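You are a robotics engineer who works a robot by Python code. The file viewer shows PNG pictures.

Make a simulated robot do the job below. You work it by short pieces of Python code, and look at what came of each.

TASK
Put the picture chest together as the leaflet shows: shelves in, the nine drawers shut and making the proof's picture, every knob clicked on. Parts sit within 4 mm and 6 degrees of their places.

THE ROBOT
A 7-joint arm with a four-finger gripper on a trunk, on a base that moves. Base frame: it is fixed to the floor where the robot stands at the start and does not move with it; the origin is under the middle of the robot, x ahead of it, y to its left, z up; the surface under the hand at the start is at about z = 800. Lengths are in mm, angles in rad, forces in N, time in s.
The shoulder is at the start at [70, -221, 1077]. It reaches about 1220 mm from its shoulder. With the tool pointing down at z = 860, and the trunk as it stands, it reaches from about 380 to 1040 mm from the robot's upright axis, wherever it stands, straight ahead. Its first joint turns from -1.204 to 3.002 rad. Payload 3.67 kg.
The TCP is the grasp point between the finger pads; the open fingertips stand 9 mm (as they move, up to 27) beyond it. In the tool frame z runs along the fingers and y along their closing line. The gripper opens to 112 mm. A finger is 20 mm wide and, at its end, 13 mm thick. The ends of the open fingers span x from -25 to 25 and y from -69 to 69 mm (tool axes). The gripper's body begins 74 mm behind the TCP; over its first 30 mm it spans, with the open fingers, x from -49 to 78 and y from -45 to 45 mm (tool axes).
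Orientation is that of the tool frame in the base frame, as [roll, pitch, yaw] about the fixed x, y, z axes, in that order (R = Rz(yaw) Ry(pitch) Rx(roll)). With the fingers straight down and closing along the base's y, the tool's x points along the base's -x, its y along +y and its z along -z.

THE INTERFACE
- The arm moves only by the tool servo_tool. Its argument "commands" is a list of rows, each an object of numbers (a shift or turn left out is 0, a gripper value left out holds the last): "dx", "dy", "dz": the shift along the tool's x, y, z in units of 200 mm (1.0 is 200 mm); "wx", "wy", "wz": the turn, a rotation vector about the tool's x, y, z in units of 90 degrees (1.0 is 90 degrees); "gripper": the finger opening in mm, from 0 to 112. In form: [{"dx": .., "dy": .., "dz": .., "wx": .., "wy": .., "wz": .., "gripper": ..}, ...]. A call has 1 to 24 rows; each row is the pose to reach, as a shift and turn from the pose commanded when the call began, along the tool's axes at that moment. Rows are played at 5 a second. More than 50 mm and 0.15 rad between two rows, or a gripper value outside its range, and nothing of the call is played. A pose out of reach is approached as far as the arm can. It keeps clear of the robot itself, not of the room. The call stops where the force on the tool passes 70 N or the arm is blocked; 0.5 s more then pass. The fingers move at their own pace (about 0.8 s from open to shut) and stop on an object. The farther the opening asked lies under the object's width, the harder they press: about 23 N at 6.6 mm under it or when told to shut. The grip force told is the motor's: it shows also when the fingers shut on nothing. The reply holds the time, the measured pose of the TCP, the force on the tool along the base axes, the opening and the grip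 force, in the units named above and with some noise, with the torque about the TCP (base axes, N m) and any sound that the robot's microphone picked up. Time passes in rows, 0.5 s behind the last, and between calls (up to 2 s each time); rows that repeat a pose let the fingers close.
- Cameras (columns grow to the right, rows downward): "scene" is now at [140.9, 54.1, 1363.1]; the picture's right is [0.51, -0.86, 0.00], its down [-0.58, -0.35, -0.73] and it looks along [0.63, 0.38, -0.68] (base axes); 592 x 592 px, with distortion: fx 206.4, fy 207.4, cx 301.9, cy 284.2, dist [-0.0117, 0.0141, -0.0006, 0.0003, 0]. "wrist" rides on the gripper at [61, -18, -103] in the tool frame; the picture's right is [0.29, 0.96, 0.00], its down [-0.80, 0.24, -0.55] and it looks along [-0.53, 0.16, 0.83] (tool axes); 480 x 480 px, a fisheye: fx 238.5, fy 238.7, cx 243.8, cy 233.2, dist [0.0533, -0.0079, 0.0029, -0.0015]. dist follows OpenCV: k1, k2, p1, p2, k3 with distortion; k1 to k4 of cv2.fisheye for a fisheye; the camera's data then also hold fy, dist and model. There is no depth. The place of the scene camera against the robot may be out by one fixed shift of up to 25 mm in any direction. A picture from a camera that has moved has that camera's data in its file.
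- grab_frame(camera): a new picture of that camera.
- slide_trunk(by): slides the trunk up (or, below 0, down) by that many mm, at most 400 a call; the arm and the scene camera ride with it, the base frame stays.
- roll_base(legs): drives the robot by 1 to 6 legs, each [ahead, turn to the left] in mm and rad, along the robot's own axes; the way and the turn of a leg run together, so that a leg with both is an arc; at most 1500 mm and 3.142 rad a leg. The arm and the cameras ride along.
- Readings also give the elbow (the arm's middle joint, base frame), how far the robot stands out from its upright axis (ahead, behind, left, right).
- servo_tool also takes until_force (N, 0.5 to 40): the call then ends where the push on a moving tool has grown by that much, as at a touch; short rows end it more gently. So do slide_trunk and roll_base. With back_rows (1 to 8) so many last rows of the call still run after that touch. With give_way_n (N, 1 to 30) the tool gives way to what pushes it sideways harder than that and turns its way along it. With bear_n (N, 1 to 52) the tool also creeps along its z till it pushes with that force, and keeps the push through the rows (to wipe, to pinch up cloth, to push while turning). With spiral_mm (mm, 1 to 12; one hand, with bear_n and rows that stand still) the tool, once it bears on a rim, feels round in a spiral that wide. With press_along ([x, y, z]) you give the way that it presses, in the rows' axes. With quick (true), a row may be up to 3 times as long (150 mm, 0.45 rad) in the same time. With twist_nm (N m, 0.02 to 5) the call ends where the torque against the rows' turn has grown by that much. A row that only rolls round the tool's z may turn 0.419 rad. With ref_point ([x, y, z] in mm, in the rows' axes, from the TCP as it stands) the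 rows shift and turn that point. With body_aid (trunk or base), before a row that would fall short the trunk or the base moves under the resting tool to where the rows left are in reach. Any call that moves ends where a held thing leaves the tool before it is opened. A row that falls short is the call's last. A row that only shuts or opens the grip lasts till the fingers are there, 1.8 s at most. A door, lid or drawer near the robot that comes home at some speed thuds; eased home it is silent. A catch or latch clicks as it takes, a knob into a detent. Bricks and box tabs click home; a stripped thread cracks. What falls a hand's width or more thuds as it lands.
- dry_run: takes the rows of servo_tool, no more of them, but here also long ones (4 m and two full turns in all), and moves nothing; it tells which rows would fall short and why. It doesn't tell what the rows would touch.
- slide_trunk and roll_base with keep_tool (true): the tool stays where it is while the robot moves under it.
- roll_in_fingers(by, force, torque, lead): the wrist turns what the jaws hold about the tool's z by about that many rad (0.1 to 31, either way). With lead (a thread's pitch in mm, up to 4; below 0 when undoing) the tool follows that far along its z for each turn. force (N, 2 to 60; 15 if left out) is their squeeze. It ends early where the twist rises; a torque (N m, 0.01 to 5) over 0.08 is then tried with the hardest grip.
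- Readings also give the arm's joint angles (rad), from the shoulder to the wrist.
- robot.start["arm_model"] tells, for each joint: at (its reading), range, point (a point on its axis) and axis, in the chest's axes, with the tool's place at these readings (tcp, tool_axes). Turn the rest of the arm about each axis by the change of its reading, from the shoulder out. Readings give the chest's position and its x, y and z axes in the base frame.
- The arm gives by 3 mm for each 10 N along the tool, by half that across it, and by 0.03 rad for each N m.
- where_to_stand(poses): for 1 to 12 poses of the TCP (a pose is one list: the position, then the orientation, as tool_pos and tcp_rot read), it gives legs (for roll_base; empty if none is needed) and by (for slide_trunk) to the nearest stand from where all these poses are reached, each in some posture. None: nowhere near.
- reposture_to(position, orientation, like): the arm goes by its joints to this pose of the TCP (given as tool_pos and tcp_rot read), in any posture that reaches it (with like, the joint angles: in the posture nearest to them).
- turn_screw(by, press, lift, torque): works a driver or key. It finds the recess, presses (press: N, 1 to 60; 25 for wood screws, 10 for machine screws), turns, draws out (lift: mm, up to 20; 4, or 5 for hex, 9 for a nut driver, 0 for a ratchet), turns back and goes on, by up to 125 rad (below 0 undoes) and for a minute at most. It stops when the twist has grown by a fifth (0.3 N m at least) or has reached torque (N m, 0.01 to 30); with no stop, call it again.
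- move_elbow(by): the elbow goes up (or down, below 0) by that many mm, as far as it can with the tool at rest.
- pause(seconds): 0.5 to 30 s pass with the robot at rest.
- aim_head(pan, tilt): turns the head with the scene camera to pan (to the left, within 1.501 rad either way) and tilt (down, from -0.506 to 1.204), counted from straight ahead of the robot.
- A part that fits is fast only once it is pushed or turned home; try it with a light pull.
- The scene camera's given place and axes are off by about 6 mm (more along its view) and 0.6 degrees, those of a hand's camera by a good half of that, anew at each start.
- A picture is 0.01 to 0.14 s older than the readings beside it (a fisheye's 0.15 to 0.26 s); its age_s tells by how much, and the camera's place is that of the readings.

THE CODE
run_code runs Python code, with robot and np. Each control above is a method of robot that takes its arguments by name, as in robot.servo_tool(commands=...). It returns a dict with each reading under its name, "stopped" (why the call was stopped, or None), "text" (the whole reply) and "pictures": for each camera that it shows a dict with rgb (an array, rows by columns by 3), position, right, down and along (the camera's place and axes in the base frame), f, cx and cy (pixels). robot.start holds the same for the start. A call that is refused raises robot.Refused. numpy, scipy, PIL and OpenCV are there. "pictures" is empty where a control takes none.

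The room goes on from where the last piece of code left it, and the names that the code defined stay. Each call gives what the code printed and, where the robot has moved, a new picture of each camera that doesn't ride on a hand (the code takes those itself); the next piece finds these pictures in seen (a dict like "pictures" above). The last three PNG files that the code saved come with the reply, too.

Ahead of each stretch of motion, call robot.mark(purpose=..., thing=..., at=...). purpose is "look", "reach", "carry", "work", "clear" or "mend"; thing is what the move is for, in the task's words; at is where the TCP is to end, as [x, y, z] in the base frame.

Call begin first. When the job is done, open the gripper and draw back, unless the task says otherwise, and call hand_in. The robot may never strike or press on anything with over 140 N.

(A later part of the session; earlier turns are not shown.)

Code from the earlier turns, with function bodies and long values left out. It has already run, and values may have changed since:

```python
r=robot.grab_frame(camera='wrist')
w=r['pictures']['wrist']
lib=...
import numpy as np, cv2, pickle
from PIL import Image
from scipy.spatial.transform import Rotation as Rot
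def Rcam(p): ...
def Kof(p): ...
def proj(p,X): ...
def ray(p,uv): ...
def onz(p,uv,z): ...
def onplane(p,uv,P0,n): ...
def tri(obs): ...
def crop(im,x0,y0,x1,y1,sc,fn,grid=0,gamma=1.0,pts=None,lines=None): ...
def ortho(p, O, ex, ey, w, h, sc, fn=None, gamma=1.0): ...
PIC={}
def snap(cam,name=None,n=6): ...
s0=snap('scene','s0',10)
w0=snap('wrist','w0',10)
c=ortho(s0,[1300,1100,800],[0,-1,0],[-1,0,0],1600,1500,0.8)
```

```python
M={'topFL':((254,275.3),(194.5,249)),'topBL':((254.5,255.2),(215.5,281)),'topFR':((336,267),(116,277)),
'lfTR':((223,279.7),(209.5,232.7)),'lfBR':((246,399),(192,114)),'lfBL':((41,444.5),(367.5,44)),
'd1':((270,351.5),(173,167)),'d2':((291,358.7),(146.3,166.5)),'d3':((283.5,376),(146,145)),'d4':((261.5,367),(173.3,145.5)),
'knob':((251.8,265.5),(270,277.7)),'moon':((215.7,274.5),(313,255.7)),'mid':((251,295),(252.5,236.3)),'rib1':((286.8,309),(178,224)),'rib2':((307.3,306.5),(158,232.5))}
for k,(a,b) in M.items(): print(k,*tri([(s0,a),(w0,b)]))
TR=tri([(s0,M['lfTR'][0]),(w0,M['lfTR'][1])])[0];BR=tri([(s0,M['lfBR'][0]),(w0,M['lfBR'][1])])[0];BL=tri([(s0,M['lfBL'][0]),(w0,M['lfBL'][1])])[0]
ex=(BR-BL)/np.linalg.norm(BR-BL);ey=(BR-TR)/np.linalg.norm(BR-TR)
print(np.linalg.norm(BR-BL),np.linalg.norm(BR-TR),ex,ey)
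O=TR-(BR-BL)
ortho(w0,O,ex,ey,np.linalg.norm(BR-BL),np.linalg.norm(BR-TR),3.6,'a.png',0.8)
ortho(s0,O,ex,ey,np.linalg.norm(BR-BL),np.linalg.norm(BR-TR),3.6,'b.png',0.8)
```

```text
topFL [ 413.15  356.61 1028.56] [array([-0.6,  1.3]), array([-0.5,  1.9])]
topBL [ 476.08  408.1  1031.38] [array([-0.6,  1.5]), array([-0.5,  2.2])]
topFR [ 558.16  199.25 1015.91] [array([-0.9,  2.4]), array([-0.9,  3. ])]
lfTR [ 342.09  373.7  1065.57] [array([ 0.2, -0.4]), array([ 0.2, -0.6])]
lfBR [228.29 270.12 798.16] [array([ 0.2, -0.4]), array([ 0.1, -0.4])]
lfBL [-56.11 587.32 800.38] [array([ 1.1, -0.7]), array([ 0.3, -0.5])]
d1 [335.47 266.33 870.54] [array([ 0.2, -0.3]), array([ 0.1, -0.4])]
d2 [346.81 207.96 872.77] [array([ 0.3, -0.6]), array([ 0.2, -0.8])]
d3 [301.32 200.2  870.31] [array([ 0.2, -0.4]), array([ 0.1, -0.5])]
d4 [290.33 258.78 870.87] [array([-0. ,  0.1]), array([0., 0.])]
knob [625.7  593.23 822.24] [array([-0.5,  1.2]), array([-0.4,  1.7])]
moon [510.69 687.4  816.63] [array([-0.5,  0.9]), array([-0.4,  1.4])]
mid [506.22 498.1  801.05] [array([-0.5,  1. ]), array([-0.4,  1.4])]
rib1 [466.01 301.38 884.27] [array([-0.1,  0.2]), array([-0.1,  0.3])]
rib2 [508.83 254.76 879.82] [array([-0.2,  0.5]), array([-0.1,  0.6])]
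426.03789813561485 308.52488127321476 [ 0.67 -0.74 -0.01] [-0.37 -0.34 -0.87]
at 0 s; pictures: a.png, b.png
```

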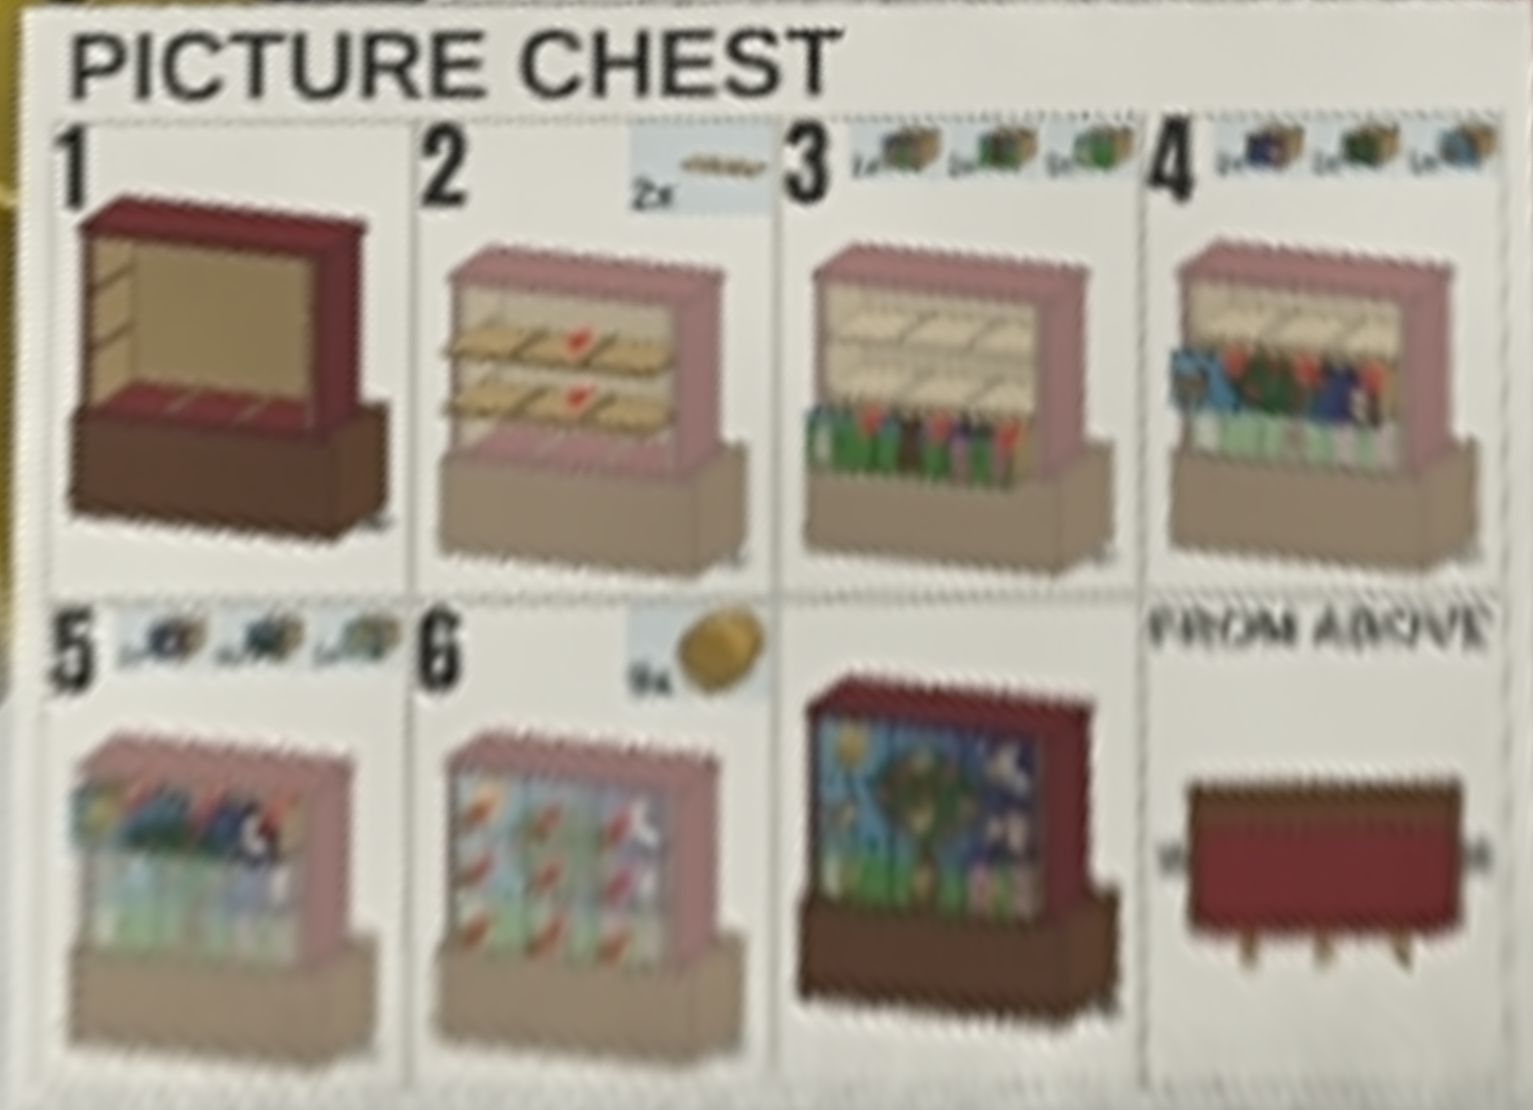

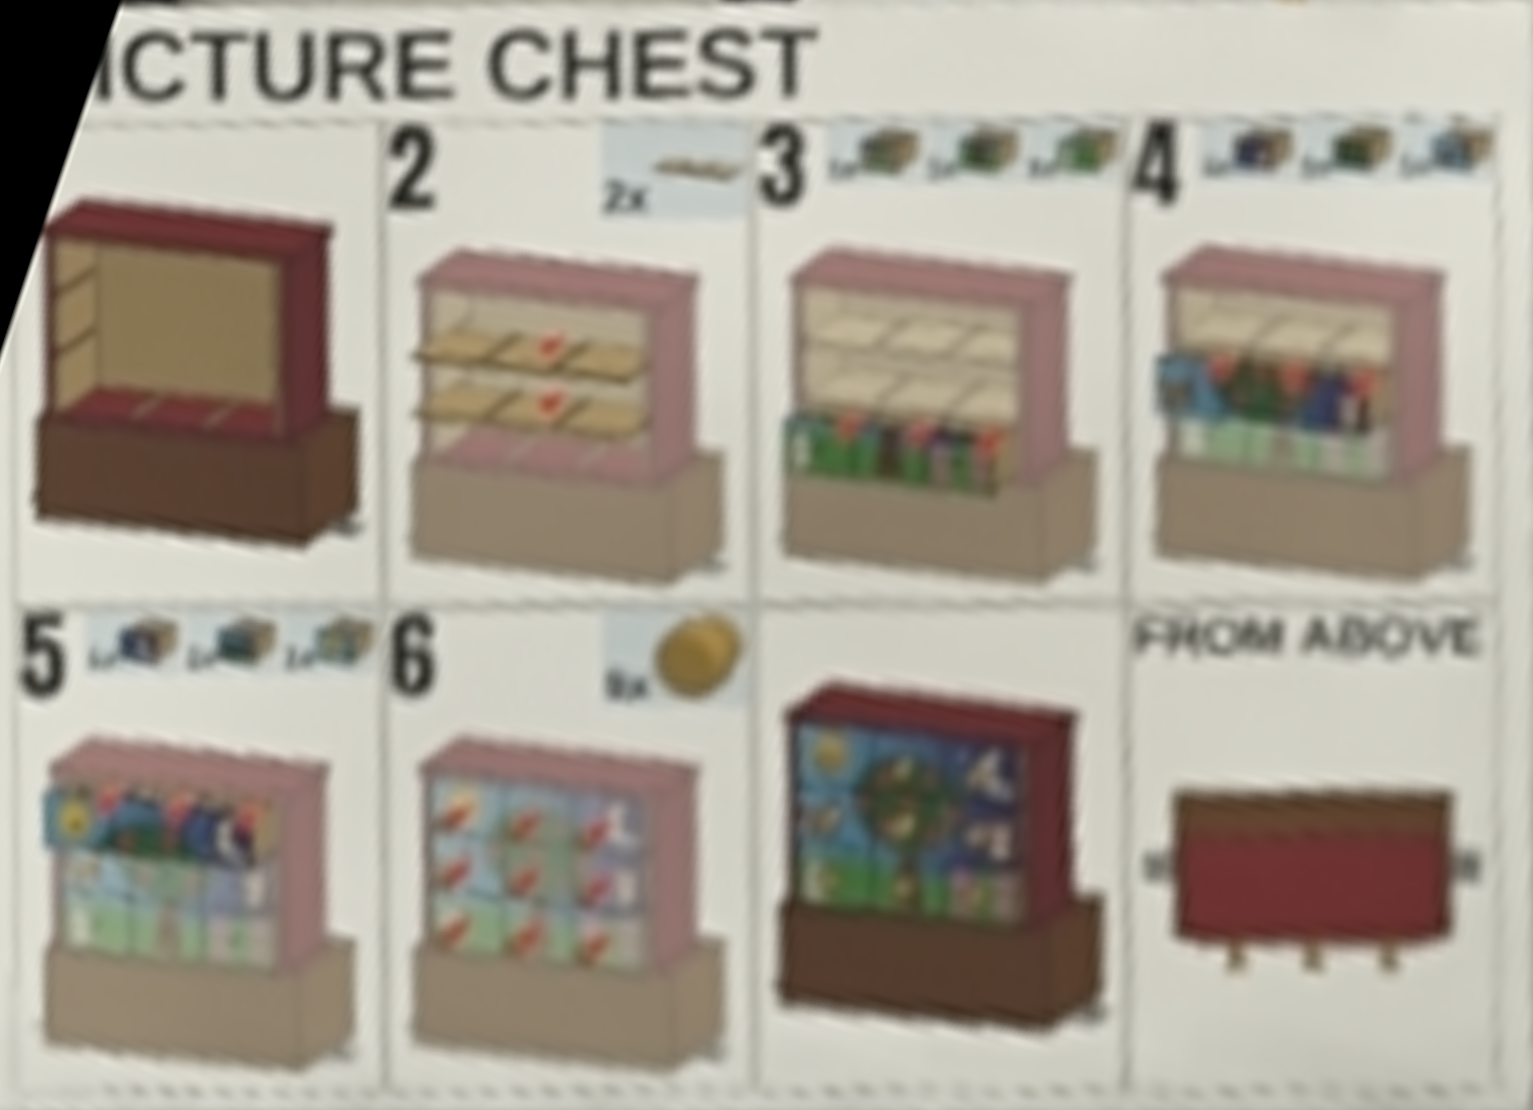

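```python
lib2 = r'''
AM=robot.start['arm_model']
Q0=np.array(AM['at']);QR=np.array(AM['range']);JP=np.array(AM['point'],float);JA=np.array(AM['axis'],float);JA/=np.linalg.norm(JA,axis=1)[:,None]
def T_(R=None,p=None):
    T=np.eye(4)
    if R is not None:T[:3,:3]=R
    if p is not None:T[:3,3]=p
    return T
def rv(v): return Rot.from_rotvec(v).as_matrix()
def Rx(a): return rv([a,0,0])
def Ry(a): return rv([0,a,0])
def Rz(a): return rv([0,0,a])
def orth(R):
    U,S,V=np.linalg.svd(R);return U@V
TCP0=T_(orth(np.array(AM['tool_axes']).T),AM['tcp'])
def fk(q,C=np.eye(4),full=False):
    T=C.copy();P=[];A=[]
    for i in range(7):
        P.append(T[:3,:3]@JP[i]+T[:3,3]);A.append(T[:3,:3]@JA[i])
        R=rv(JA[i]*(q[i]-Q0[i]));T=T@T_(R,JP[i]-R@JP[i])
    T=T@TCP0
    return (T,np.array(P),np.array(A)) if full else T
def pose_of(r): return T_(Rot.from_euler('xyz',r['tcp_rot']).as_matrix(),r['tool_pos'])
def chest_of(r): return T_(orth(np.array(r['chest axes']).T),r['chest position'])
def rel_row(T0,T,g=None):
    D=np.linalg.inv(T0)@T;w=Rot.from_matrix(D[:3,:3]).as_rotvec()/(np.pi/2);d=D[:3,3]/200
    r=dict(dx=float(d[0]),dy=float(d[1]),dz=float(d[2]),wx=float(w[0]),wy=float(w[1]),wz=float(w[2]))
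    if g is not None:r['gripper']=float(np.clip(g,0,112))
    return r
def ik(T,q,C,it=100,qpref=None):
    q=np.array(q,float)
    for k in range(it):
        F,P,A=fk(q,C,True)
        e=np.r_[(T[:3,3]-F[:3,3])/300,Rot.from_matrix(T[:3,:3]@F[:3,:3].T).as_rotvec()]
        J=np.r_[np.cross(A,F[:3,3]-P).T/300,A.T]
        m=(q-QR.mean(1))/((QR[:,1]-QR[:,0])/2)
        Jp=J.T@np.linalg.inv(J@J.T+1e-3*np.eye(6))
        g=-0.1*m**5 if qpref is None else 0.1*(qpref-q)
        dq=Jp@e+(np.eye(7)-np.linalg.pinv(J)@J)@g
        n=np.abs(dq).max()
        if n>0.3:dq*=0.3/n
        q=np.clip(q+dq,QR[:,0],QR[:,1])
        if n<1e-4:break
    F=fk(q,C)
    return q,np.linalg.norm(T[:3,3]-F[:3,3])+300*np.linalg.norm(Rot.from_matrix(T[:3,:3]@F[:3,:3].T).as_rotvec())
def Rzx(z,x):
    z=np.array(z,float);z/=np.linalg.norm(z);x=np.array(x,float);x-=z*(x@z);x/=np.linalg.norm(x)
    return np.array([x,np.cross(z,x),z]).T
def Rzy(z,y):
    z=np.array(z,float);z/=np.linalg.norm(z);y=np.array(y,float);y-=z*(y@z);y/=np.linalg.norm(y)
    return np.array([np.cross(y,z),y,z]).T
UP=np.array([0,0,1.])
'''
open('lib2.py','w').write(lib2); exec(lib2)
C0=chest_of(robot.start); CMD=pose_of(robot.start)
print(fk(robot.start['joint angles'],C0,True))
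a=np.radians(39.5);U=np.array([np.cos(a),np.sin(a),0]);V=np.array([-np.sin(a),np.cos(a),0])
F0=np.array([485,274,0.])
def lin(T0,T1,n):
    w=Rot.from_matrix(T0[:3,:3].T@T1[:3,:3]).as_rotvec()
    return [T_(T0[:3,:3]@rv(w*s),T0[:3,3]*(1-s)+T1[:3,3]*s) for s in np.arange(1,n+1)/n]
for nm,T in [('camup',T_(Rzx(U,UP),F0-100*U+900*UP)),('camup in',T_(Rzx(U,UP),F0-10*U+900*UP)),('camleft',T_(Rzx(U,V),F0-100*U+925*UP)),('camright',T_(Rzx(U,-V),F0-100*U+925*UP))]:
    try:
        r=robot.dry_run(commands=[rel_row(CMD,t) for t in lin(CMD,T,6)]);print(nm,r['text'])
    except robot.Refused as e: print(nm,e)
print(r)
```

```text
(array([[  -1.  ,    0.  ,   -0.  ,  211.18],
       [   0.  ,    1.  ,    0.  ,  386.58],
       [   0.  ,    0.  ,   -1.  , 1247.35],
       [   0.  ,    0.  ,    0.  ,    1.  ]]), array([[  69.9 , -136.5 , 1076.79],
       [  69.9 , -221.8 , 1076.79],
       [ 145.02, -190.52, 1209.93],
       [ 312.34,  -81.95, 1516.57],
       [ 291.72,   74.47, 1522.32],
       [ 211.53,  386.37, 1468.85],
       [ 211.44,  386.42, 1413.85]]), array([[ 0.  , -1.  ,  0.  ],
       [ 0.87,  0.  , -0.49],
       [ 0.48,  0.2 ,  0.85],
       [-0.85, -0.13,  0.51],
       [-0.25,  0.96, -0.16],
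       [-0.97, -0.25,  0.  ],
       [-0.  ,  0.  , -1.  ]]))
camup would fall short: row 4, 5, 6 (row 4: joint 1, 4 at its end (1 is at the shoulder); short by 32.0 mm and 0.192 rad; the last pose is in reach with the trunk moved by 50.0 mm; with body_aid the robot looks for a place from which the rows are in reach)
camup in every row is in reach
camleft would fall short: row 4, 5, 6 (row 4: joint 4 at its end (1 is at the shoulder); short by 5.0 mm and 0.017 rad; the last pose is in reach with the trunk moved by 50.0 mm; with body_aid the robot looks for a place from which the rows are in reach)
camright would fall short: row 5, 6 (row 5: the arm would meet the robot's body; short by 18.0 mm and 0.105 rad; the last pose is in reach with the trunk moved by 50.0 mm; with body_aid the robot looks for a place from which the rows are in reach)
{'stopped': None, 'text': "would fall short: row 5, 6 (row 5: the arm would meet the robot's body; short by 18.0 mm and 0.105 rad; the last pose is in reach with the trunk moved by 50.0 mm; with body_aid the robot looks for a place from which the rows are in reach)", 'would fall short': "row 5, 6 (row 5: the arm would meet the robot's body; short by 18.0 mm and 0.105 rad; the last pose is in reach with the trunk moved by 50.0 mm; with body_aid the robot looks for a place from which the rows are in reach)", 'pictures': {}}
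at 0 s; pictures: scene
```

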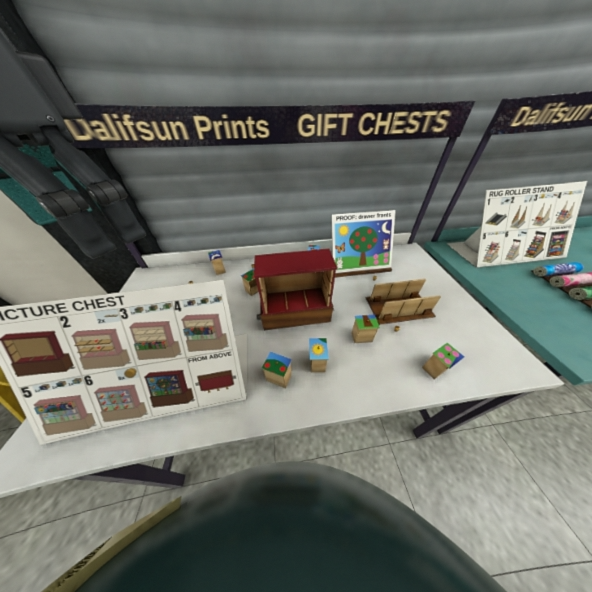

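```python
def tf(P): P=np.asarray(P,float); return np.array([(P-F0)@U,(P-F0)@V,P[2]])
IT={'topmid':onz(s0,(276.5,363),871),'sun':onz(s0,(317.7,348.5),871),'trunk':onz(s0,(365.5,321),871),'flowers':onz(s0,(448,355),871),
'moon':onz(s0,(215,255),871),'mid':onz(w0,(252.5,263),871),'rabbit':onz(w0,(222.5,287),871),'butterfly':onz(w0,(194,311),871),'owl':onz(w0,(357,205.5),871),
'k1':onz(s0,(396.3,328),810),'k2':onz(s0,(374,277.7),810),'k3':onz(w0,(292.5,223.5),810),'k4':onz(w0,(341,220),810),'k5':onz(w0,(338,236),810),'k6':onz(w0,(270,277.7),810),
'shelfA':onz(s0,(412,298.5),875),'shelfB':onz(s0,(400,281.3),875),'proofR':onz(s0,(391,270),800),'proofL':onz(w0,(182,299),800),'lfTR':TR,'lfBR':BR,'lfBL':BL,'back':onz(s0,(230,262),800),'edge':onz(s0,(563,385),800),'edge2':onz(s0,(0,497),800),'robot':np.zeros(3),'shoulder':np.array([70,-221,1077.])}
for k,P in IT.items(): print(k,P,tf(P),round(np.hypot(P[0]-70,P[1]+221)))
def stand(dx,dy,th,dz): return T_(Rz(th),[dx,dy,1076.7+dz])
q0=np.array(robot.start['joint angles'])
for st in [(0,0,0,100),(0,0,0,200),(-80,-60,0,100),(-100,0,0.3,100),(-150,0,0.4,100)]:
    C=stand(*st);print(st)
    for nm,T in [('camup',T_(Rzx(U,UP),F0-100*U+900*UP)),('camup in',T_(Rzx(U,UP),F0-10*U+1000*UP)),('p30',T_(Rzx(U*.866-UP*.5,UP),F0-100*U+900*UP)),('camleft',T_(Rzx(U,V),F0-100*U+925*UP)),('camright',T_(Rzx(U,-V),F0-100*U+925*UP)),
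      ('owl',T_(Rzx(-UP,-U),IT['owl'])),('k5',T_(Rzx(-UP,-U),IT['k5'])),('butterfly',T_(Rzx(-UP,-U),IT['butterfly'])),('moon',T_(Rzx(-UP,-U),IT['moon']))]:
        q=q0
        for t in lin(CMD,T,8): q,e=ik(t,q,C)
        print('  ',nm,q,round(e),fk(q,C,True)[1][3])
```

```text
topmid [317.65 233.14 871.  ] [-155.12   74.92  871.  ] 517
sun [405.47 163.43 871.  ] [-131.7   -34.73  871.  ] 510
trunk [556.47  83.65 871.  ] [ -65.93 -192.34  871.  ] 574
flowers [ 560.15 -132.31  871.  ] [-200.46 -361.32  871.  ] 498
moon [564.58 725.89 871.  ] [348.84 298.07 871.  ] 1068
mid [537.35 507.32 871.  ] [188.8  146.74 871.  ] 865
rabbit [649.88 453.13 871.  ] [241.16  33.35 871.  ] 889
butterfly [790.81 390.93 871.  ] [ 310.35 -104.29  871.  ] 946
owl [299.94 693.24 871.  ] [123.88 441.21 871.  ] 943
k1 [631.64  -6.71 810.  ] [ -65.4  -309.88  810.  ] 601
k2 [837.52 126.57 810.  ] [ 178.23 -337.99  810.  ] 843
k3 [425.17 585.34 810.  ] [151.87 278.29 810.  ] 881
k4 [373.91 712.24 810.  ] [193.04 408.81 810.  ] 981
k5 [423.83 730.33 810.  ] [243.06 391.03 810.  ] 1015
k6 [629.42 597.08 810.  ] [316.94 157.43 810.  ] 991
shelfA [717.57 -17.82 875.  ] [  -6.16 -373.11  875.  ] 679
shelfB [783.66  33.29 875.  ] [  77.34 -375.71  875.  ] 758
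proofR [938.03  79.18 800.  ] [ 225.64 -438.49  800.  ] 918
proofL [831.85 342.31 800.  ] [ 311.09 -167.91  800.  ] 947
lfTR [ 342.09  373.7  1065.57] [ -46.85  167.83 1065.57] 654
lfBR [228.29 270.12 798.16] [-200.55  160.29  798.16] 516
lfBL [-56.11 587.32 800.38] [-218.24  585.96  800.38] 818
back [622.21 721.36 800.  ] [390.43 257.92 800.  ] 1092
edge [ 679.85 -412.11  800.  ] [-286.07 -653.36  800.  ] 639
edge2 [-114.42  548.51  800.  ] [-287.92  593.1   800.  ] 791
robot [0. 0. 0.] [-548.52   97.07    0.  ] 232
shoulder [  70. -221. 1077.] [-635.08 -117.98 1077.  ] 0
(0, 0, 0, 100)
   camup [ 0.63  0.38  1.5   2.39 -0.8   1.22  1.22] 0 [ 361.39 -378.21  774.05]
   camup in [ 0.95  0.22  1.56  2.35 -0.49  1.36  1.26] 0 [ 487.37 -301.54  875.05]
   p30 [1.31 0.18 1.26 2.47 0.09 1.63 1.61] 0 [ 566.68 -282.07 1030.92]
   camleft [ 0.73  0.35  1.45  2.43 -0.75  1.31 -0.33] 0 [ 402.13 -365.6   801.84]
   camright [ 1.61 -0.08  0.82  2.43 -0.4   1.91 -2.62] 0 [ 586.61 -152.96 1169.88]
   owl [ 1.36 -0.4   1.49  1.14  1.41  1.58 -1.9 ] 465 [ 523.61   15.27 1077.71]
   k5 [ 1.26 -0.4   1.49  0.83  1.31  1.54 -2.17] 534 [ 510.8    15.27 1030.89]
   butterfly [ 1.53 -0.32  1.42  0.8   1.64  1.44 -2.71] 0 [ 550.93  -22.2  1151.72]
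   moon [ 1.44 -0.4   1.5   0.59  1.5   1.51 -2.41] 555 [ 529.91   15.29 1113.15]
(0, 0, 0, 200)
   camup [ 0.55  0.42  1.44  2.24 -0.99  1.1   1.4 ] 0 [ 322.58 -402.43  858.29]
   camup in [ 0.77  0.28  1.51  2.24 -0.69  1.2   1.31] 0 [ 424.88 -331.37  911.21]
   p30 [ 0.88  0.31  1.36  2.36 -0.21  1.48  1.31] 0 [ 455.16 -347.31  948.96]
   camleft [ 0.62  0.41  1.41  2.28 -0.94  1.17 -0.19] 0 [ 351.71 -395.27  874.15]
   camright [ 1.36  0.    0.76  2.28 -0.63  1.82 -2.71] 0 [ 573.08 -197.55 1142.75]
   owl [ 1.04 -0.4   1.47  1.07  1.11  1.63 -1.98] 466 [ 469.38   15.21 1039.89]
   k5 [ 1.03 -0.4   1.48  0.74  1.1   1.51 -2.24] 558 [ 467.35   15.24 1036.54]
   butterfly [ 1.4  -0.36  1.39  0.71  1.56  1.37 -2.75] 0 [ 536.46   -6.22 1188.96]
   moon [ 1.26 -0.4   1.48  0.61  1.33  1.48 -2.4 ] 535 [ 510.66   15.25 1130.46]
(-80, -60, 0, 100)
   camup [ 0.81  0.28  1.5   2.22 -0.68  1.2   1.34] 0 [ 356.39 -390.4   822.46]
   camup in [ 1.11  0.16  1.53  2.14 -0.4   1.27  1.41] 0 [ 453.99 -328.08  944.03]
   p30 [1.37 0.16 1.31 2.28 0.18 1.44 1.59] 0 [ 496.35 -327.79 1062.32]
   camleft [ 0.97  0.26  1.41  2.25 -0.61  1.31 -0.14] 0 [ 410.44 -377.72  884.18]
   camright [ 1.74 -0.13  0.84  2.25 -0.27  1.73 -2.45] 0 [ 498.87 -186.52 1237.36]
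   owl [ 1.39 -0.4   1.5   0.89  1.43  1.55 -2.07] 569 [ 445.99  -44.7  1089.38]
   k5 [ 1.29 -0.4   1.5   0.56  1.35  1.51 -2.33] 689 [ 435.26  -44.72 1045.19]
   butterfly [ 1.46 -0.4   1.47  0.03  1.6   1.49 -3.  ] 410 [ 451.21  -44.8  1122.91]
   moon [ 1.44 -0.4   1.5   0.21  1.52  1.51 -2.61] 795 [ 449.89  -44.71 1112.98]
(-100, 0, 0.3, 100)
   camup [ 0.82  0.66  1.53  2.4  -0.75  1.32  1.47] 0 [ 418.34 -375.99  879.44]
   camup in [ 1.16  0.58  1.52  2.35 -0.43  1.38  1.53] 0 [ 505.42 -311.6   994.38]
   p30 [1.43 0.56 1.22 2.48 0.11 1.5  1.71] 0 [ 537.64 -294.18 1101.66]
   camleft [ 1.01  0.64  1.39  2.44 -0.68  1.44 -0.02] 0 [ 465.91 -353.8   937.76]
   camright [ 1.8   0.15  0.62  2.44 -0.32  1.91 -2.35] 0 [ 536.86  -93.78 1264.28]
   owl [ 1.49 -0.4   1.46  0.96  1.56  1.47 -2.05] 142 [ 404.39  171.91 1137.2 ]
   k5 [ 1.39 -0.4   1.47  0.64  1.49  1.45 -2.32] 204 [ 398.4   170.07 1091.22]
   butterfly [ 1.54 -0.01  1.39  0.73  1.69  1.43 -2.8 ] 0 [ 516.7    0.4 1156.4]
   moon [ 1.47 -0.4   1.47  0.23  1.59  1.49 -2.65] 322 [ 403.58  171.68 1128.51]
(-150, 0, 0.4, 100)
   camup [ 0.91  0.79  1.51  2.38 -0.72  1.32  1.59] 0 [ 417.31 -375.53  934.68]
   camup in [ 1.24  0.73  1.48  2.33 -0.41  1.33  1.63] 0 [ 482.81 -319.47 1039.37]
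   p30 [1.45 0.73 1.23 2.46 0.12 1.4  1.7 ] 0 [ 499.46 -315.6  1116.43]
   camleft [ 1.13  0.78  1.32  2.42 -0.65  1.43  0.11] 0 [ 458.48 -351.47  999.03]
   camright [ 1.88  0.24  0.5   2.42 -0.31  1.87 -2.24] 0 [ 497.68  -80.37 1300.87]
   owl [ 1.54 -0.39  1.41  0.94  1.63  1.43 -2.1 ] 0 [ 340.65  217.77 1155.69]
   k5 [ 1.4  -0.4   1.46  0.27  1.55  1.43 -2.55] 258 [ 329.24  219.07 1092.84]
   butterfly [ 1.53  0.06  1.4   0.6   1.69  1.44 -2.9 ] 0 [ 478.92   28.83 1150.29]
   moon [ 1.49 -0.3   1.45  0.33  1.63  1.47 -2.63] 214 [ 371.78  186.81 1134.6 ]
at 0 s; pictures: none, as the robot has not moved
```

```python
crop(w0['rgb'],0,0,280,160,5,'a.png',10,0.7)
crop(s0['rgb'],0,380,592,592,2.4,'b.png',20,0.7)
for z in [0,200,300]:
    print(z,[onz(w0,uv,z) for uv in [(235,40),(215,70),(155,93),(112,75),(228,5)]])
print([onz(s0,uv,0) for uv in [(183,482),(415,435),(172,470),(432,425)]])
```

```text
0 [array([-97.34, 244.51,   0.  ]), array([ 83.99, 190.29,   0.  ]), array([ 273.79, -100.79,    0.  ]), array([ 210.8 , -381.23,    0.  ]), array([-273.65,  155.49,    0.  ])]
200 [array([-60.73, 262.66, 200.  ]), array([ 93.71, 216.48, 200.  ]), array([255.35, -31.43, 200.  ]), array([ 201.71, -270.27,  200.  ]), array([-210.89,  186.84,  200.  ])]
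300 [array([-42.42, 271.74, 300.  ]), array([ 98.57, 229.58, 300.  ]), array([246.14,   3.26, 300.  ]), array([ 197.16, -214.79,  300.  ]), array([-179.51,  202.52,  300.  ])]
[array([-74.87, 586.69,   0.  ]), array([ 686.17, -337.39,    0.  ]), array([-75.73, 670.48,   0.  ]), array([ 784.08, -411.29,    0.  ])]
at 0 s; pictures: a.png, b.png
```

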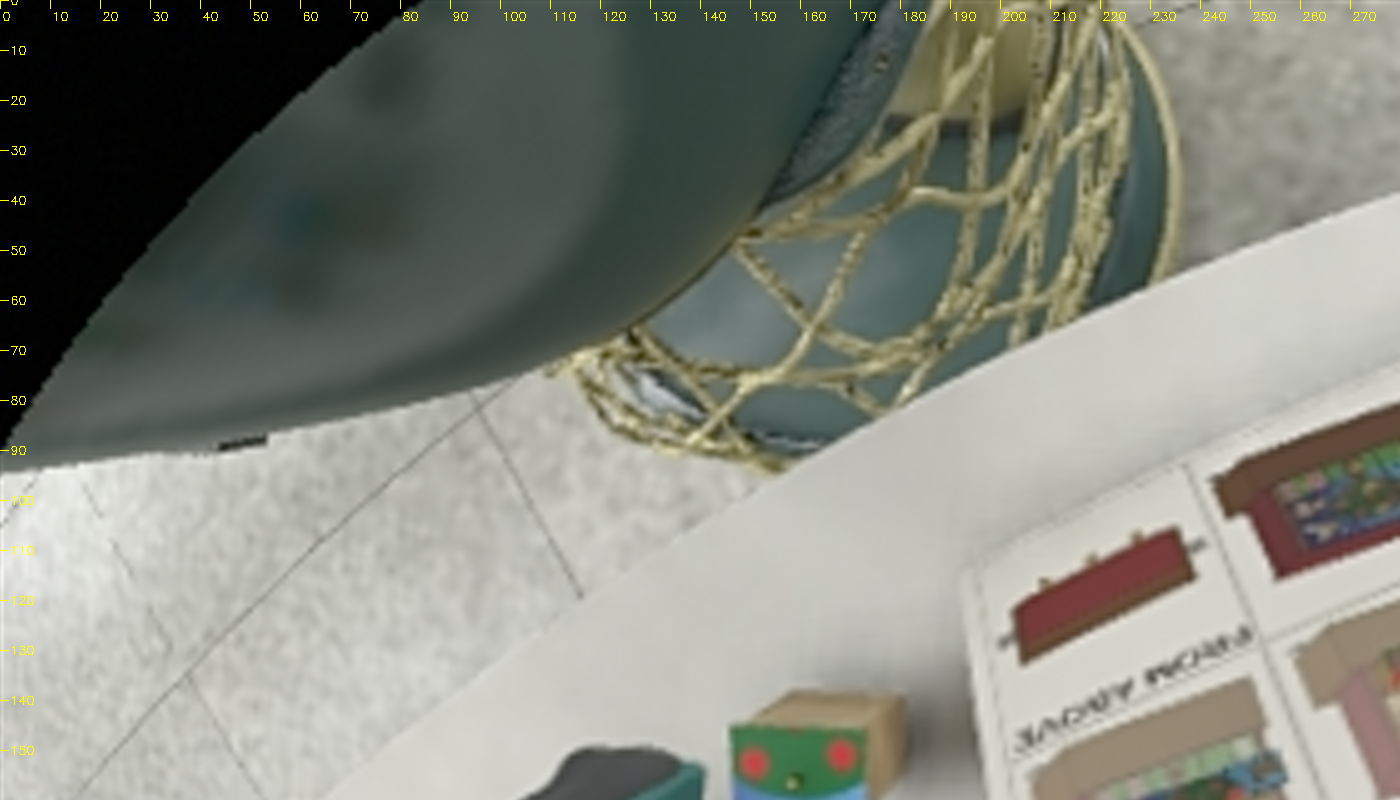

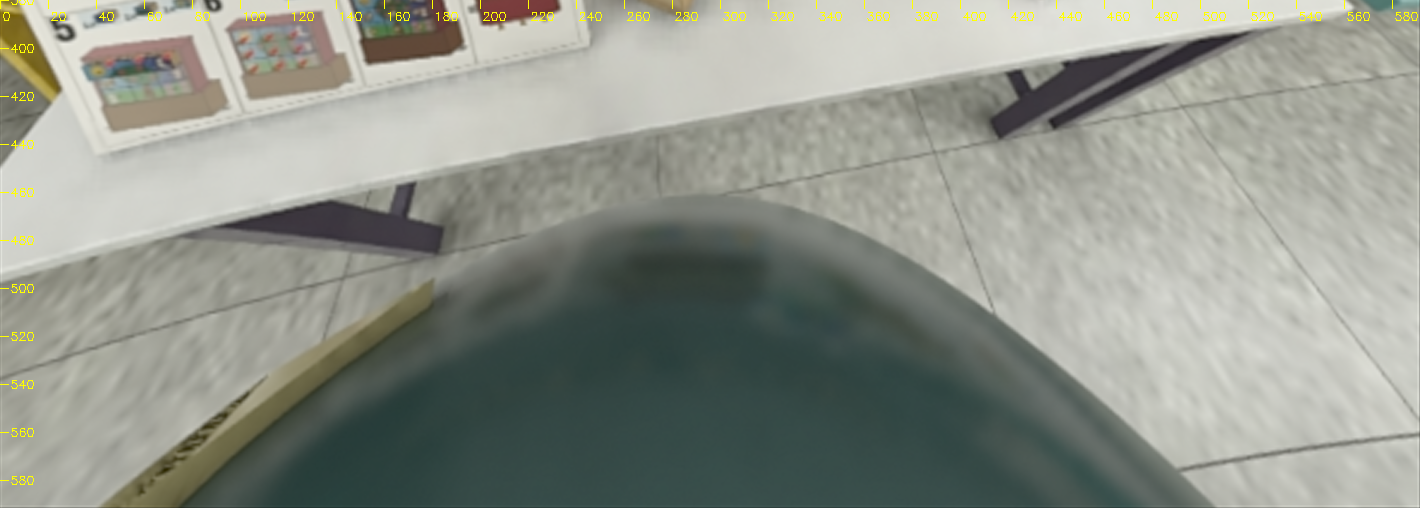

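```python
lib3=r'''
S0=JP[1].copy();W0=JP[5].copy();E0=JP[3].copy()
LW=np.linalg.inv(TCP0)@np.r_[W0,1]
def wrapto(a,i):
    m=QR[i].mean();return (a-m+np.pi)%(2*np.pi)+m-np.pi
def ang(k,p,q):
    p=p-k*(k@p);q=q-k*(k@q);return np.arctan2(k@np.cross(p,q),p@q)
def dec3(R,a,b,c):
    # R = rv(a t1) rv(b t2) rv(c t3)
    q=R@c;ab=a@b;d=ab*ab-1
    al=(ab*(b@c)-a@q)/d;be=(ab*(a@q)-b@c)/d;x=np.cross(a,b)
    g2=(1-al*al-be*be-2*al*be*ab)/(x@x)
    if g2<0:return []
    out=[]
    for s in(1,-1):
        z=al*a+be*b+s*np.sqrt(g2)*x
        t2=ang(b,c,z);t1=ang(a,z,q)
        R3=(rv(a*t1)@rv(b*t2)).T@R;p=np.cross(c,b);t3=ang(c,p,R3@p)
        out.append((t1,t2,t3))
    return out
_q4=np.linspace(-0.1,2.9,600);_d=np.array([np.linalg.norm(E0+rv(JA[3]*(x-Q0[3]))@(W0-E0)-S0) for x in _q4]);_i=_d.argmax()
def iks(T,C,n=36):
    T=np.linalg.inv(C)@T;W=(T@LW)[:3];d=np.linalg.norm(W-S0)
    if d>_d[_i]:return []
    q4=np.interp(-d,-_d[_i:],_q4[_i:]);R4=rv(JA[3]*(q4-Q0[3]));w=E0+R4@(W0-E0)-S0;w/=np.linalg.norm(w);t=(W-S0)/d
    x=np.cross(w,t);Ra=rv(x/(np.linalg.norm(x)+1e-12)*np.arctan2(np.linalg.norm(x),w@t));out=[]
    for ps in np.arange(n)*2*np.pi/n:
        Rs=rv(t*ps)@Ra;Rw=(Rs@R4).T@T[:3,:3]@TCP0[:3,:3].T
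        A=[np.array([wrapto(Q0[i]+a[i],i) for i in range(3)]) for a in dec3(Rs,*JA[:3])];A=[a for a in A if np.all(a>QR[:3,0]) and np.all(a<QR[:3,1])]
        if not A:continue
        B=[np.array([wrapto(Q0[4+i]+a[i],4+i) for i in range(3)]) for a in dec3(Rw,*JA[4:])]
        for a in A:
            for b in B:
                q=np.r_[a,q4,b];m=np.minimum(q-QR[:,0],QR[:,1]-q)
                out.append((q,m,(C@np.r_[S0+Rs@(E0-S0),1])[:3]))
    return out
'''
open('lib3.py','w').write(lib3);exec(lib3)
print(_d[_i],_q4[_i],np.interp(2.51,_q4,_d),LW)
def wf(u,v,z): return F0+u*U+v*V+z*UP
def standuv(u,v,th,dz): P=wf(u,v,0);return T_(Rz(th),[P[0],P[1],1076.7+dz])
tasks={'pre_lo':T_(Rzx(U,UP),wf(-110,0,900)),'pre_R':T_(Rzx(U,UP),wf(-110,-62,950)),'pre_L':T_(Rzx(U,UP),wf(-110,62,950)),'in_hi':T_(Rzx(U,UP),wf(-10,62,1000)),'shelf':T_(Rzx(U,V),wf(-110,0,925))}
for k in ['owl','k5','butterfly','moon','k6','k2','flowers','topmid','sun']: tasks[k]=T_(Rzx(-UP,-U),IT[k])
def score(T,C,far=False):
    best=(-9,None,None)
    for q,m,E in iks(T,C,24):
        if E[2]<(1130 if far else 930):continue
        s=m[:6].min()
        if s>best[0]:best=(s,q,E)
    return best
res=[]
import time;t0=time.time()
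for u in [-550,-600,-650]:
  for v in [97,170,240]:
    for th in [0.45,0.69,0.9]:
      for dz in [50,150,250]:
        C=standuv(u,v,th,dz);sc={k:score(T,C,k in['owl','k5','moon','k6','butterfly'])[0] for k,T in tasks.items()}
        res.append((min(sc.values()),u,v,th,dz,sc))
res.sort(key=lambda r:(-r[0],-sum(r[5].values())))
for r in res[:12]:print(r[1:5],{k:round(float(x),2) for k,x in r[5].items()})
print(time.time()-t0)
```

```text
1002.7051451666227 0.14540901502504172 382.0082651637198 [  -0.02    0.04 -221.5     1.  ]
(-650, 240, 0.69, 250) {'pre_lo': 0.25, 'pre_R': 0.17, 'pre_L': 0.16, 'in_hi': 0.22, 'shelf': 0.2, 'owl': 0.48, 'k5': 0.38, 'butterfly': 0.88, 'moon': 0.28, 'k6': 0.62, 'k2': 1.08, 'flowers': 0.47, 'topmid': 0.24, 'sun': 0.29}
(-550, 240, 0.45, 250) {'pre_lo': 0.2, 'pre_R': 0.12, 'pre_L': 0.11, 'in_hi': 0.15, 'shelf': 0.15, 'owl': 0.28, 'k5': 0.22, 'butterfly': 0.79, 'moon': 0.22, 'k6': 0.49, 'k2': 1.03, 'flowers': 0.39, 'topmid': 0.16, 'sun': 0.19}
(-650, 97, 0.9, 250) {'pre_lo': 0.23, 'pre_R': 0.11, 'pre_L': 0.18, 'in_hi': 0.21, 'shelf': 0.18, 'owl': 0.47, 'k5': 0.38, 'butterfly': 1.02, 'moon': 0.27, 'k6': 0.72, 'k2': 1.09, 'flowers': 0.23, 'topmid': 0.22, 'sun': 0.2}
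(-650, 170, 0.9, 250) {'pre_lo': 0.21, 'pre_R': 0.11, 'pre_L': 0.13, 'in_hi': 0.17, 'shelf': 0.16, 'owl': 0.6, 'k5': 0.56, 'butterfly': 1.03, 'moon': 0.56, 'k6': 0.81, 'k2': 1.13, 'flowers': 0.32, 'topmid': 0.17, 'sun': 0.19}
(-650, 240, 0.9, 250) {'pre_lo': 0.21, 'pre_R': 0.13, 'pre_L': 0.11, 'in_hi': 0.15, 'shelf': 0.16, 'owl': 0.73, 'k5': 0.69, 'butterfly': 1.07, 'moon': 0.7, 'k6': 0.91, 'k2': 1.19, 'flowers': 0.44, 'topmid': 0.15, 'sun': 0.2}
(-600, 240, 0.69, 250) {'pre_lo': 0.2, 'pre_R': 0.12, 'pre_L': 0.1, 'in_hi': 0.14, 'shelf': 0.15, 'owl': 0.52, 'k5': 0.47, 'butterfly': 0.97, 'moon': 0.48, 'k6': 0.72, 'k2': 1.18, 'flowers': 0.4, 'topmid': 0.14, 'sun': 0.19}
(-600, 170, 0.69, 250) {'pre_lo': 0.21, 'pre_R': 0.1, 'pre_L': 0.13, 'in_hi': 0.17, 'shelf': 0.16, 'owl': 0.38, 'k5': 0.33, 'butterfly': 0.92, 'moon': 0.33, 'k6': 0.63, 'k2': 1.14, 'flowers': 0.29, 'topmid': 0.18, 'sun': 0.18}
(-550, 97, 0.69, 250) {'pre_lo': 0.2, 'pre_R': 0.06, 'pre_L': 0.14, 'in_hi': 0.16, 'shelf': 0.14, 'owl': 0.26, 'k5': 0.24, 'butterfly': 0.91, 'moon': 0.3, 'k6': 0.59, 'k2': 0.92, 'flowers': 0.12, 'topmid': 0.15, 'sun': 0.11}
(-600, 97, 0.9, 250) {'pre_lo': 0.19, 'pre_R': 0.06, 'pre_L': 0.13, 'in_hi': 0.14, 'shelf': 0.14, 'owl': 0.51, 'k5': 0.47, 'butterfly': 1.06, 'moon': 0.53, 'k6': 0.8, 'k2': 0.95, 'flowers': 0.15, 'topmid': 0.14, 'sun': 0.11}
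(-600, 170, 0.9, 250) {'pre_lo': 0.16, 'pre_R': 0.06, 'pre_L': 0.08, 'in_hi': 0.1, 'shelf': 0.11, 'owl': 0.62, 'k5': 0.62, 'butterfly': 1.1, 'moon': 0.67, 'k6': 0.87, 'k2': 1.03, 'flowers': 0.25, 'topmid': 0.08, 'sun': 0.1}
(-550, 170, 0.45, 250) {'pre_lo': 0.21, 'pre_R': 0.1, 'pre_L': 0.14, 'in_hi': 0.18, 'shelf': 0.16, 'owl': 0.14, 'k5': 0.07, 'butterfly': 0.74, 'moon': 0.06, 'k6': 0.38, 'k2': 1.06, 'flowers': 0.28, 'topmid': 0.19, 'sun': 0.19}
(-600, 240, 0.9, 250) {'pre_lo': 0.16, 'pre_R': 0.08, 'pre_L': 0.06, 'in_hi': 0.07, 'shelf': 0.11, 'owl': 0.74, 'k5': 0.75, 'butterfly': 1.1, 'moon': 0.76, 'k6': 0.96, 'k2': 1.13, 'flowers': 0.37, 'topmid': 0.06, 'sun': 0.11}
29.31593132019043
at 0 s; pictures: none, as the robot has not moved
```

```python
def dry(Ts,T0=None,C=None,n=4):
    T0=CMD if T0 is None else T0
    G=np.eye(4) if C is None else C0@np.linalg.inv(C)
    L=[];P=T0
    for T in Ts: L+=lin(P,G@T,n);P=G@T
    try: return robot.dry_run(commands=[rel_row(T0,t) for t in L])['text']
    except robot.Refused as e: return 'REF '+str(e)
via=T_(Rzx(-UP,-U),wf(-100,0,1180))
for st in [(-660,210,0.85,250),(-680,230,0.8,220),(-650,200,0.8,300)]:
    C=standuv(*st);print(st,C[:3,3])
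    for k,T in tasks.items():
        b=score(T,C,k in['owl','k5','moon','k6','butterfly'])
        up=T.copy();up[2,3]=1150
        print('  ',k,round(b[0],2),b[1],tf(b[2]) if b[2] is not None else None,dry([via,up,T],C=C)[:130])
```

```text
(-660, 210, 0.85, 250) [-157.85   16.23 1326.7 ]
   pre_lo 0.23 [ 1.03  1.06  0.93  2.29  2.18 -1.76 -1.04] [-260.83 -395.77 1164.88] would fall short: row 6, 7, 8, 9, 10, 11, 12 (row 6: joint 4 at its end (1 is at the shoulder); short by 1.0 mm and 0.052 rad; ano
   pre_R 0.14 [ 1.26  1.23  0.73  2.38  2.17 -1.68 -0.98] [-301.56 -444.49 1240.85] would fall short: row 6, 7, 8, 9, 10, 11, 12 (row 6: joint 4 at its end (1 is at the shoulder); short by 5.0 mm and 0.14 rad; anot
   pre_L 0.14 [ 1.01  0.99  1.05  2.38  2.24 -1.82 -1.21] [-236.93 -367.86 1145.12] would fall short: row 7, 8, 9, 10, 11, 12 (row 7: joint 4 at its end (1 is at the shoulder); short by 14.0 mm and 0.663 rad; anoth
   in_hi 0.18 [ 1.5   0.89  0.75  2.33  2.56 -1.8  -1.  ] [-154.38 -326.12 1274.24] would fall short: row 8 (row 8: joint 4 at its end (1 is at the shoulder); short by 14.0 mm and 0.471 rad; another posture of the 
   shelf 0.18 [ 1.07  1.09  0.92  2.34  2.2  -1.76 -2.64] [-262.67 -402.79 1179.62] would fall short: row 6, 7, 8, 9, 10, 11, 12 (row 6: joint 4 at its end (1 is at the shoulder); short by 8.0 mm and 0.489 rad; ano
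   owl 0.61 [ 1.42  0.21  1.33  1.3  -1.65 -1.27  1.28] [ -41.95   13.53 1238.51] every row is in reach
   k5 0.55 [ 1.26  0.14  1.51  0.88 -1.74 -1.3   0.93] [ -61.01   43.4  1167.21] every row is in reach
   butterfly 1.01 [ 1.71  0.61  0.64  1.04 -0.94 -0.94  0.33] [ -78.23 -204.54 1358.38] every row is in reach
   moon 0.53 [ 1.35  0.12  1.5   0.57 -1.61 -1.33  0.62] [ -50.67   55.97 1208.73] every row is in reach
   k6 0.78 [ 1.31  0.41  1.42  0.89  1.54  1.22 -2.47] [ -60.02  -92.67 1196.04] every row is in reach
   k2 1.19 [ 1.75  0.96  0.52  1.22 -1.04 -0.8   0.14] [-179.98 -358.02 1352.49] every row is in reach
   flowers 0.41 [ 0.71  1.83  1.72  2.11 -1.77 -0.87  0.52] [-533.22 -512.23 1405.93] every row is in reach
   topmid 0.2 [ 2.1   0.29  0.18  2.32 -2.17 -0.37  2.2 ] [ -88.55  -66.76 1547.75] every row is in reach
   sun 0.23 [ 2.16  0.5   0.02  2.28 -2.09 -0.33  1.86] [-121.6  -178.46 1551.84] every row is in reach
(-680, 230, 0.8, 220) [-186.     18.94 1296.7 ]
   pre_lo 0.2 [ 1.34  0.99  0.66  2.31  2.3  -1.79 -0.95] [-250.95 -369.33 1198.15] would fall short: row 7, 8, 9, 10, 11, 12 (row 7: joint 4 at its end (1 is at the shoulder); short by 5.0 mm and 0.489 rad; anothe
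   pre_R 0.13 [ 1.74  0.93  0.21  2.39  2.37 -1.85 -0.73] [-223.94 -356.94 1314.99] would fall short: row 7, 8, 9, 10, 11, 12 (row 7: joint 4 at its end (1 is at the shoulder); short by 6.0 mm and 0.279 rad; anothe
   pre_L 0.11 [ 1.32  0.92  0.8   2.4   2.38 -1.85 -1.09] [-225.96 -343.18 1187.67] would fall short: row 7, 8, 9, 10, 11, 12 (row 7: joint 4 at its end (1 is at the shoulder); short by 14.0 mm and 0.628 rad; anoth
   in_hi 0.19 [ 1.71  0.78  0.57  2.33  2.68 -1.77 -0.87] [-166.3  -290.52 1321.34] every row is in reach
   shelf 0.16 [ 1.39  1.01  0.65  2.36  2.31 -1.78 -2.55] [-256.34 -377.61 1214.08] would fall short: row 6, 7, 8, 9, 10, 11, 12 (row 6: joint 4 at its end (1 is at the shoulder); short by 4.0 mm and 0.262 rad; ano
   owl 0.58 [ 1.43  0.18  1.37  1.26 -1.63 -1.31  1.22] [ -70.81   19.19 1217.87] every row is in reach
   k5 0.49 [ 1.28  0.09  1.54  0.81 -1.74 -1.34  0.86] [ -88.24   62.08 1148.77] every row is in reach
   butterfly 0.89 [ 1.68  0.56  0.73  0.93 -0.96 -1.04  0.26] [-106.67 -185.96 1318.69] every row is in reach
   moon 0.32 [ 1.41 -0.01  1.31  0.35 -1.39 -1.33  0.48] [ -82.96  115.59 1201.96] every row is in reach
   k6 0.73 [ 1.33  0.33  1.47  0.79  1.53  1.28 -2.56] [ -86.73  -64.29 1171.56] every row is in reach
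   k2 1.1 [ 1.81  0.8   0.34  1.13 -0.75 -0.79 -0.02] [-179.5  -303.99 1351.85] every row is in reach
   flowers 0.45 [ 1.26  1.79  1.38  2.06 -1.76 -1.11  0.42] [-604.03 -503.14 1313.31] every row is in reach
   topmid 0.22 [ 2.15  0.37  0.24  2.29 -1.87 -0.42  1.83] [-141.57 -114.99 1534.65] every row is in reach
   sun 0.27 [ 2.22  0.58  0.1   2.24 -1.76 -0.43  1.46] [-188.2  -223.93 1531.55] every row is in reach
(-650, 200, 0.8, 300) [-143.77   14.87 1376.7 ]
   pre_lo 0.33 [ 0.52  1.05  1.48  2.18  2.03 -1.53 -1.16] [-367.86 -426.01 1121.33] would fall short: row 7, 8, 9, 10, 11, 12 (row 7: joint 4 at its end (1 is at the shoulder); short by 8.0 mm and 0.733 rad; anothe
   pre_R 0.23 [ 1.07  1.13  0.88  2.28  2.14 -1.67 -0.99] [-301.72 -446.02 1238.84] would fall short: row 7, 8, 9, 10, 11, 12 (row 7: joint 4 at its end (1 is at the shoulder); short by 11.0 mm and 0.524 rad; anoth
   pre_L 0.24 [ 0.57  0.96  1.49  2.27  2.1  -1.6  -1.32] [-338.03 -395.8  1098.92] would fall short: row 6, 7, 8, 9, 10, 11, 12 (row 6: joint 4 at its end (1 is at the shoulder); short by 3.0 mm and 0.105 rad; ano
   in_hi 0.27 [ 1.12  0.92  1.11  2.24  2.4  -1.66 -1.16] [-213.64 -369.56 1212.69] every row is in reach
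   shelf 0.28 [ 0.54  1.07  1.48  2.24  2.05 -1.53 -2.76] [-366.62 -432.63 1133.34] would fall short: row 6, 7, 8, 9, 10, 11, 12 (row 6: joint 4 at its end (1 is at the shoulder); short by 8.0 mm and 0.524 rad; ano
   owl 0.53 [ 1.23  0.13  1.53  1.21 -1.86 -1.37  1.23] [ -66.69   12.17 1198.97] every row is in reach
   k5 0.42 [ 1.21  0.02  1.49  0.74 -1.76 -1.25  0.87] [ -75.92   67.31 1190.19] every row is in reach
   butterfly 0.95 [ 1.53  0.6   0.92  0.98 -1.18 -1.01  0.39] [ -84.17 -230.42 1337.81] every row is in reach
   moon 0.3 [ 1.33 -0.06  1.26  0.34 -1.37 -1.24  0.51] [ -67.12  106.27 1240.55] every row is in reach
   k6 0.69 [ 1.16  0.29  1.67  0.77 -1.83 -1.28  0.61] [ -78.09  -75.11 1178.48] every row is in reach
   k2 1.14 [ 1.65  0.86  0.53  1.17 -0.99 -0.74  0.13] [-159.96 -351.27 1373.85] every row is in reach
   flowers 0.44 [ 2.39  0.97 -0.47  2.07 -1.82 -0.24  0.91] [-293.02 -423.11 1560.87] every row is in reach
   topmid 0.27 [ 1.99  0.18  0.2   2.25 -2.34 -0.36  2.4 ] [ -65.57  -42.83 1550.62] every row is in reach
   sun 0.29 [ 2.03  0.38  0.07  2.22 -2.32 -0.31  2.14] [ -87.69 -153.45 1556.96] every row is in reach
at 0 s; pictures: scene
```

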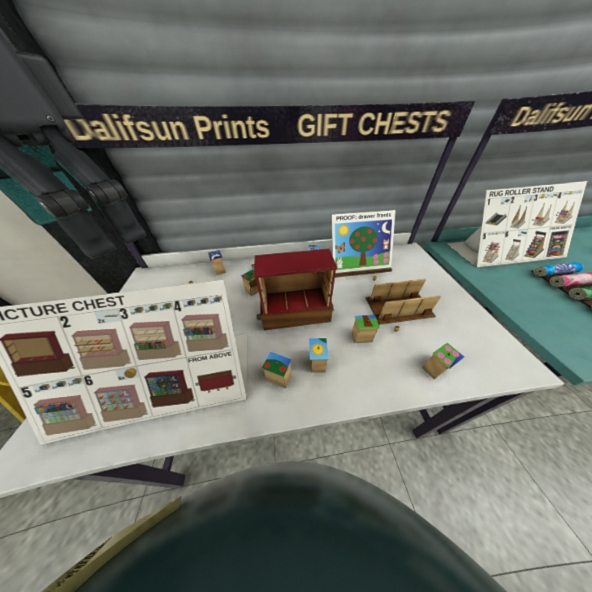

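```python
LOG=[]
def brief(r):
    print({k:r.get(k) for k in ['clock','stopped','force','moment','grip_width','grip_force']},'\n  uvz',tf(r['tool_pos']),'q',r['joint angles'],'elbow',tf(r['elbow']))
    ks=set(r)-set(robot.start)
    for k in ks: print('  ',k,':',r[k])
robot.mark(purpose='reach',thing='shelf (take a stand facing the table)',at=[210.7,386.9,1248.0])
r=robot.roll_base(legs=[[-148,0],[0,0.87]],keep_tool=True);LOG.append(r);print(r['text'])
if not r['stopped']:
    r=robot.slide_trunk(by=270,keep_tool=True);LOG.append(r);print(r['text'])
    robot.mark(purpose='look',thing='picture chest',at=r['tool_pos'])
    r=robot.aim_head(pan=-0.35,tilt=0.9);LOG.append(r);print(r['text'])
```

```text
clock: 11.1
tool_pos: [213.1, 383.8, 1247.6]
tcp_rot: [3.141, -0.002, 3.14]
force: [-0.5, -0.1, -0.8]
moment: [0.04, -0.03, -0.01]
grip_width: 112.1
grip_force: 0.1
joint angles: [2.602, 0.536, 1.182, 1.922, 2.445, 1.513, -1.101]
elbow: [407.1, -54.7, 1466.7]
trunk travel left (down, up): [-525.0, 315.0]
robot x, y, heading: [-148.3, -0.3, 0.856]
stands out: [600.0, 280.0, 300.0, 546.0]
chest position: [-147.3, -0.2, 1076.3]
chest axes: [[0.6515, 0.7586, -0.0001], [-0.7586, 0.6515, 0.0004], [0.0004, -0.0002, 1.0]]
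head pan, tilt: [0.538, 0.747]
clock: 15.5
tool_pos: [213.5, 384.3, 1247.8]
tcp_rot: [3.141, -0.002, 3.14]
force: [-0.1, 1.1, 0.1]
moment: [0.0, -0.05, 0.01]
grip_width: 112.1
grip_force: 0.2
joint angles: [2.391, 0.494, 0.974, 2.217, 2.114, 1.086, -0.913]
elbow: [454.8, 23.5, 1678.8]
trunk travel left (down, up): [-795.0, 45.0]
robot x, y, heading: [-148.3, -0.3, 0.856]
stands out: [599.0, 280.0, 300.0, 533.0]
chest position: [-146.6, -0.1, 1343.0]
chest axes: [[0.6516, 0.7586, -0.0001], [-0.7586, 0.6516, 0.0003], [0.0003, -0.0001, 1.0]]
head pan, tilt: [0.538, 0.747]
clock: 17.1
tool_pos: [212.6, 384.3, 1247.4]
tcp_rot: [3.141, -0.002, 3.14]
force: [-0.1, 0.9, -0.6]
moment: [0.03, 0.0, 0.01]
grip_width: 112.1
grip_force: 0.1
joint angles: [2.391, 0.494, 0.974, 2.217, 2.114, 1.087, -0.913]
elbow: [454.1, 19.1, 1674.6]
trunk travel left (down, up): [-795.0, 45.0]
robot x, y, heading: [-148.3, -0.3, 0.856]
stands out: [600.0, 280.0, 300.0, 533.0]
chest position: [-146.5, -0.1, 1342.9]
chest axes: [[0.6515, 0.7586, -0.0002], [-0.7586, 0.6515, 0.0003], [0.0004, -0.0001, 1.0]]
head pan, tilt: [-0.349, 0.901]
at 17 s; pictures: scene
```

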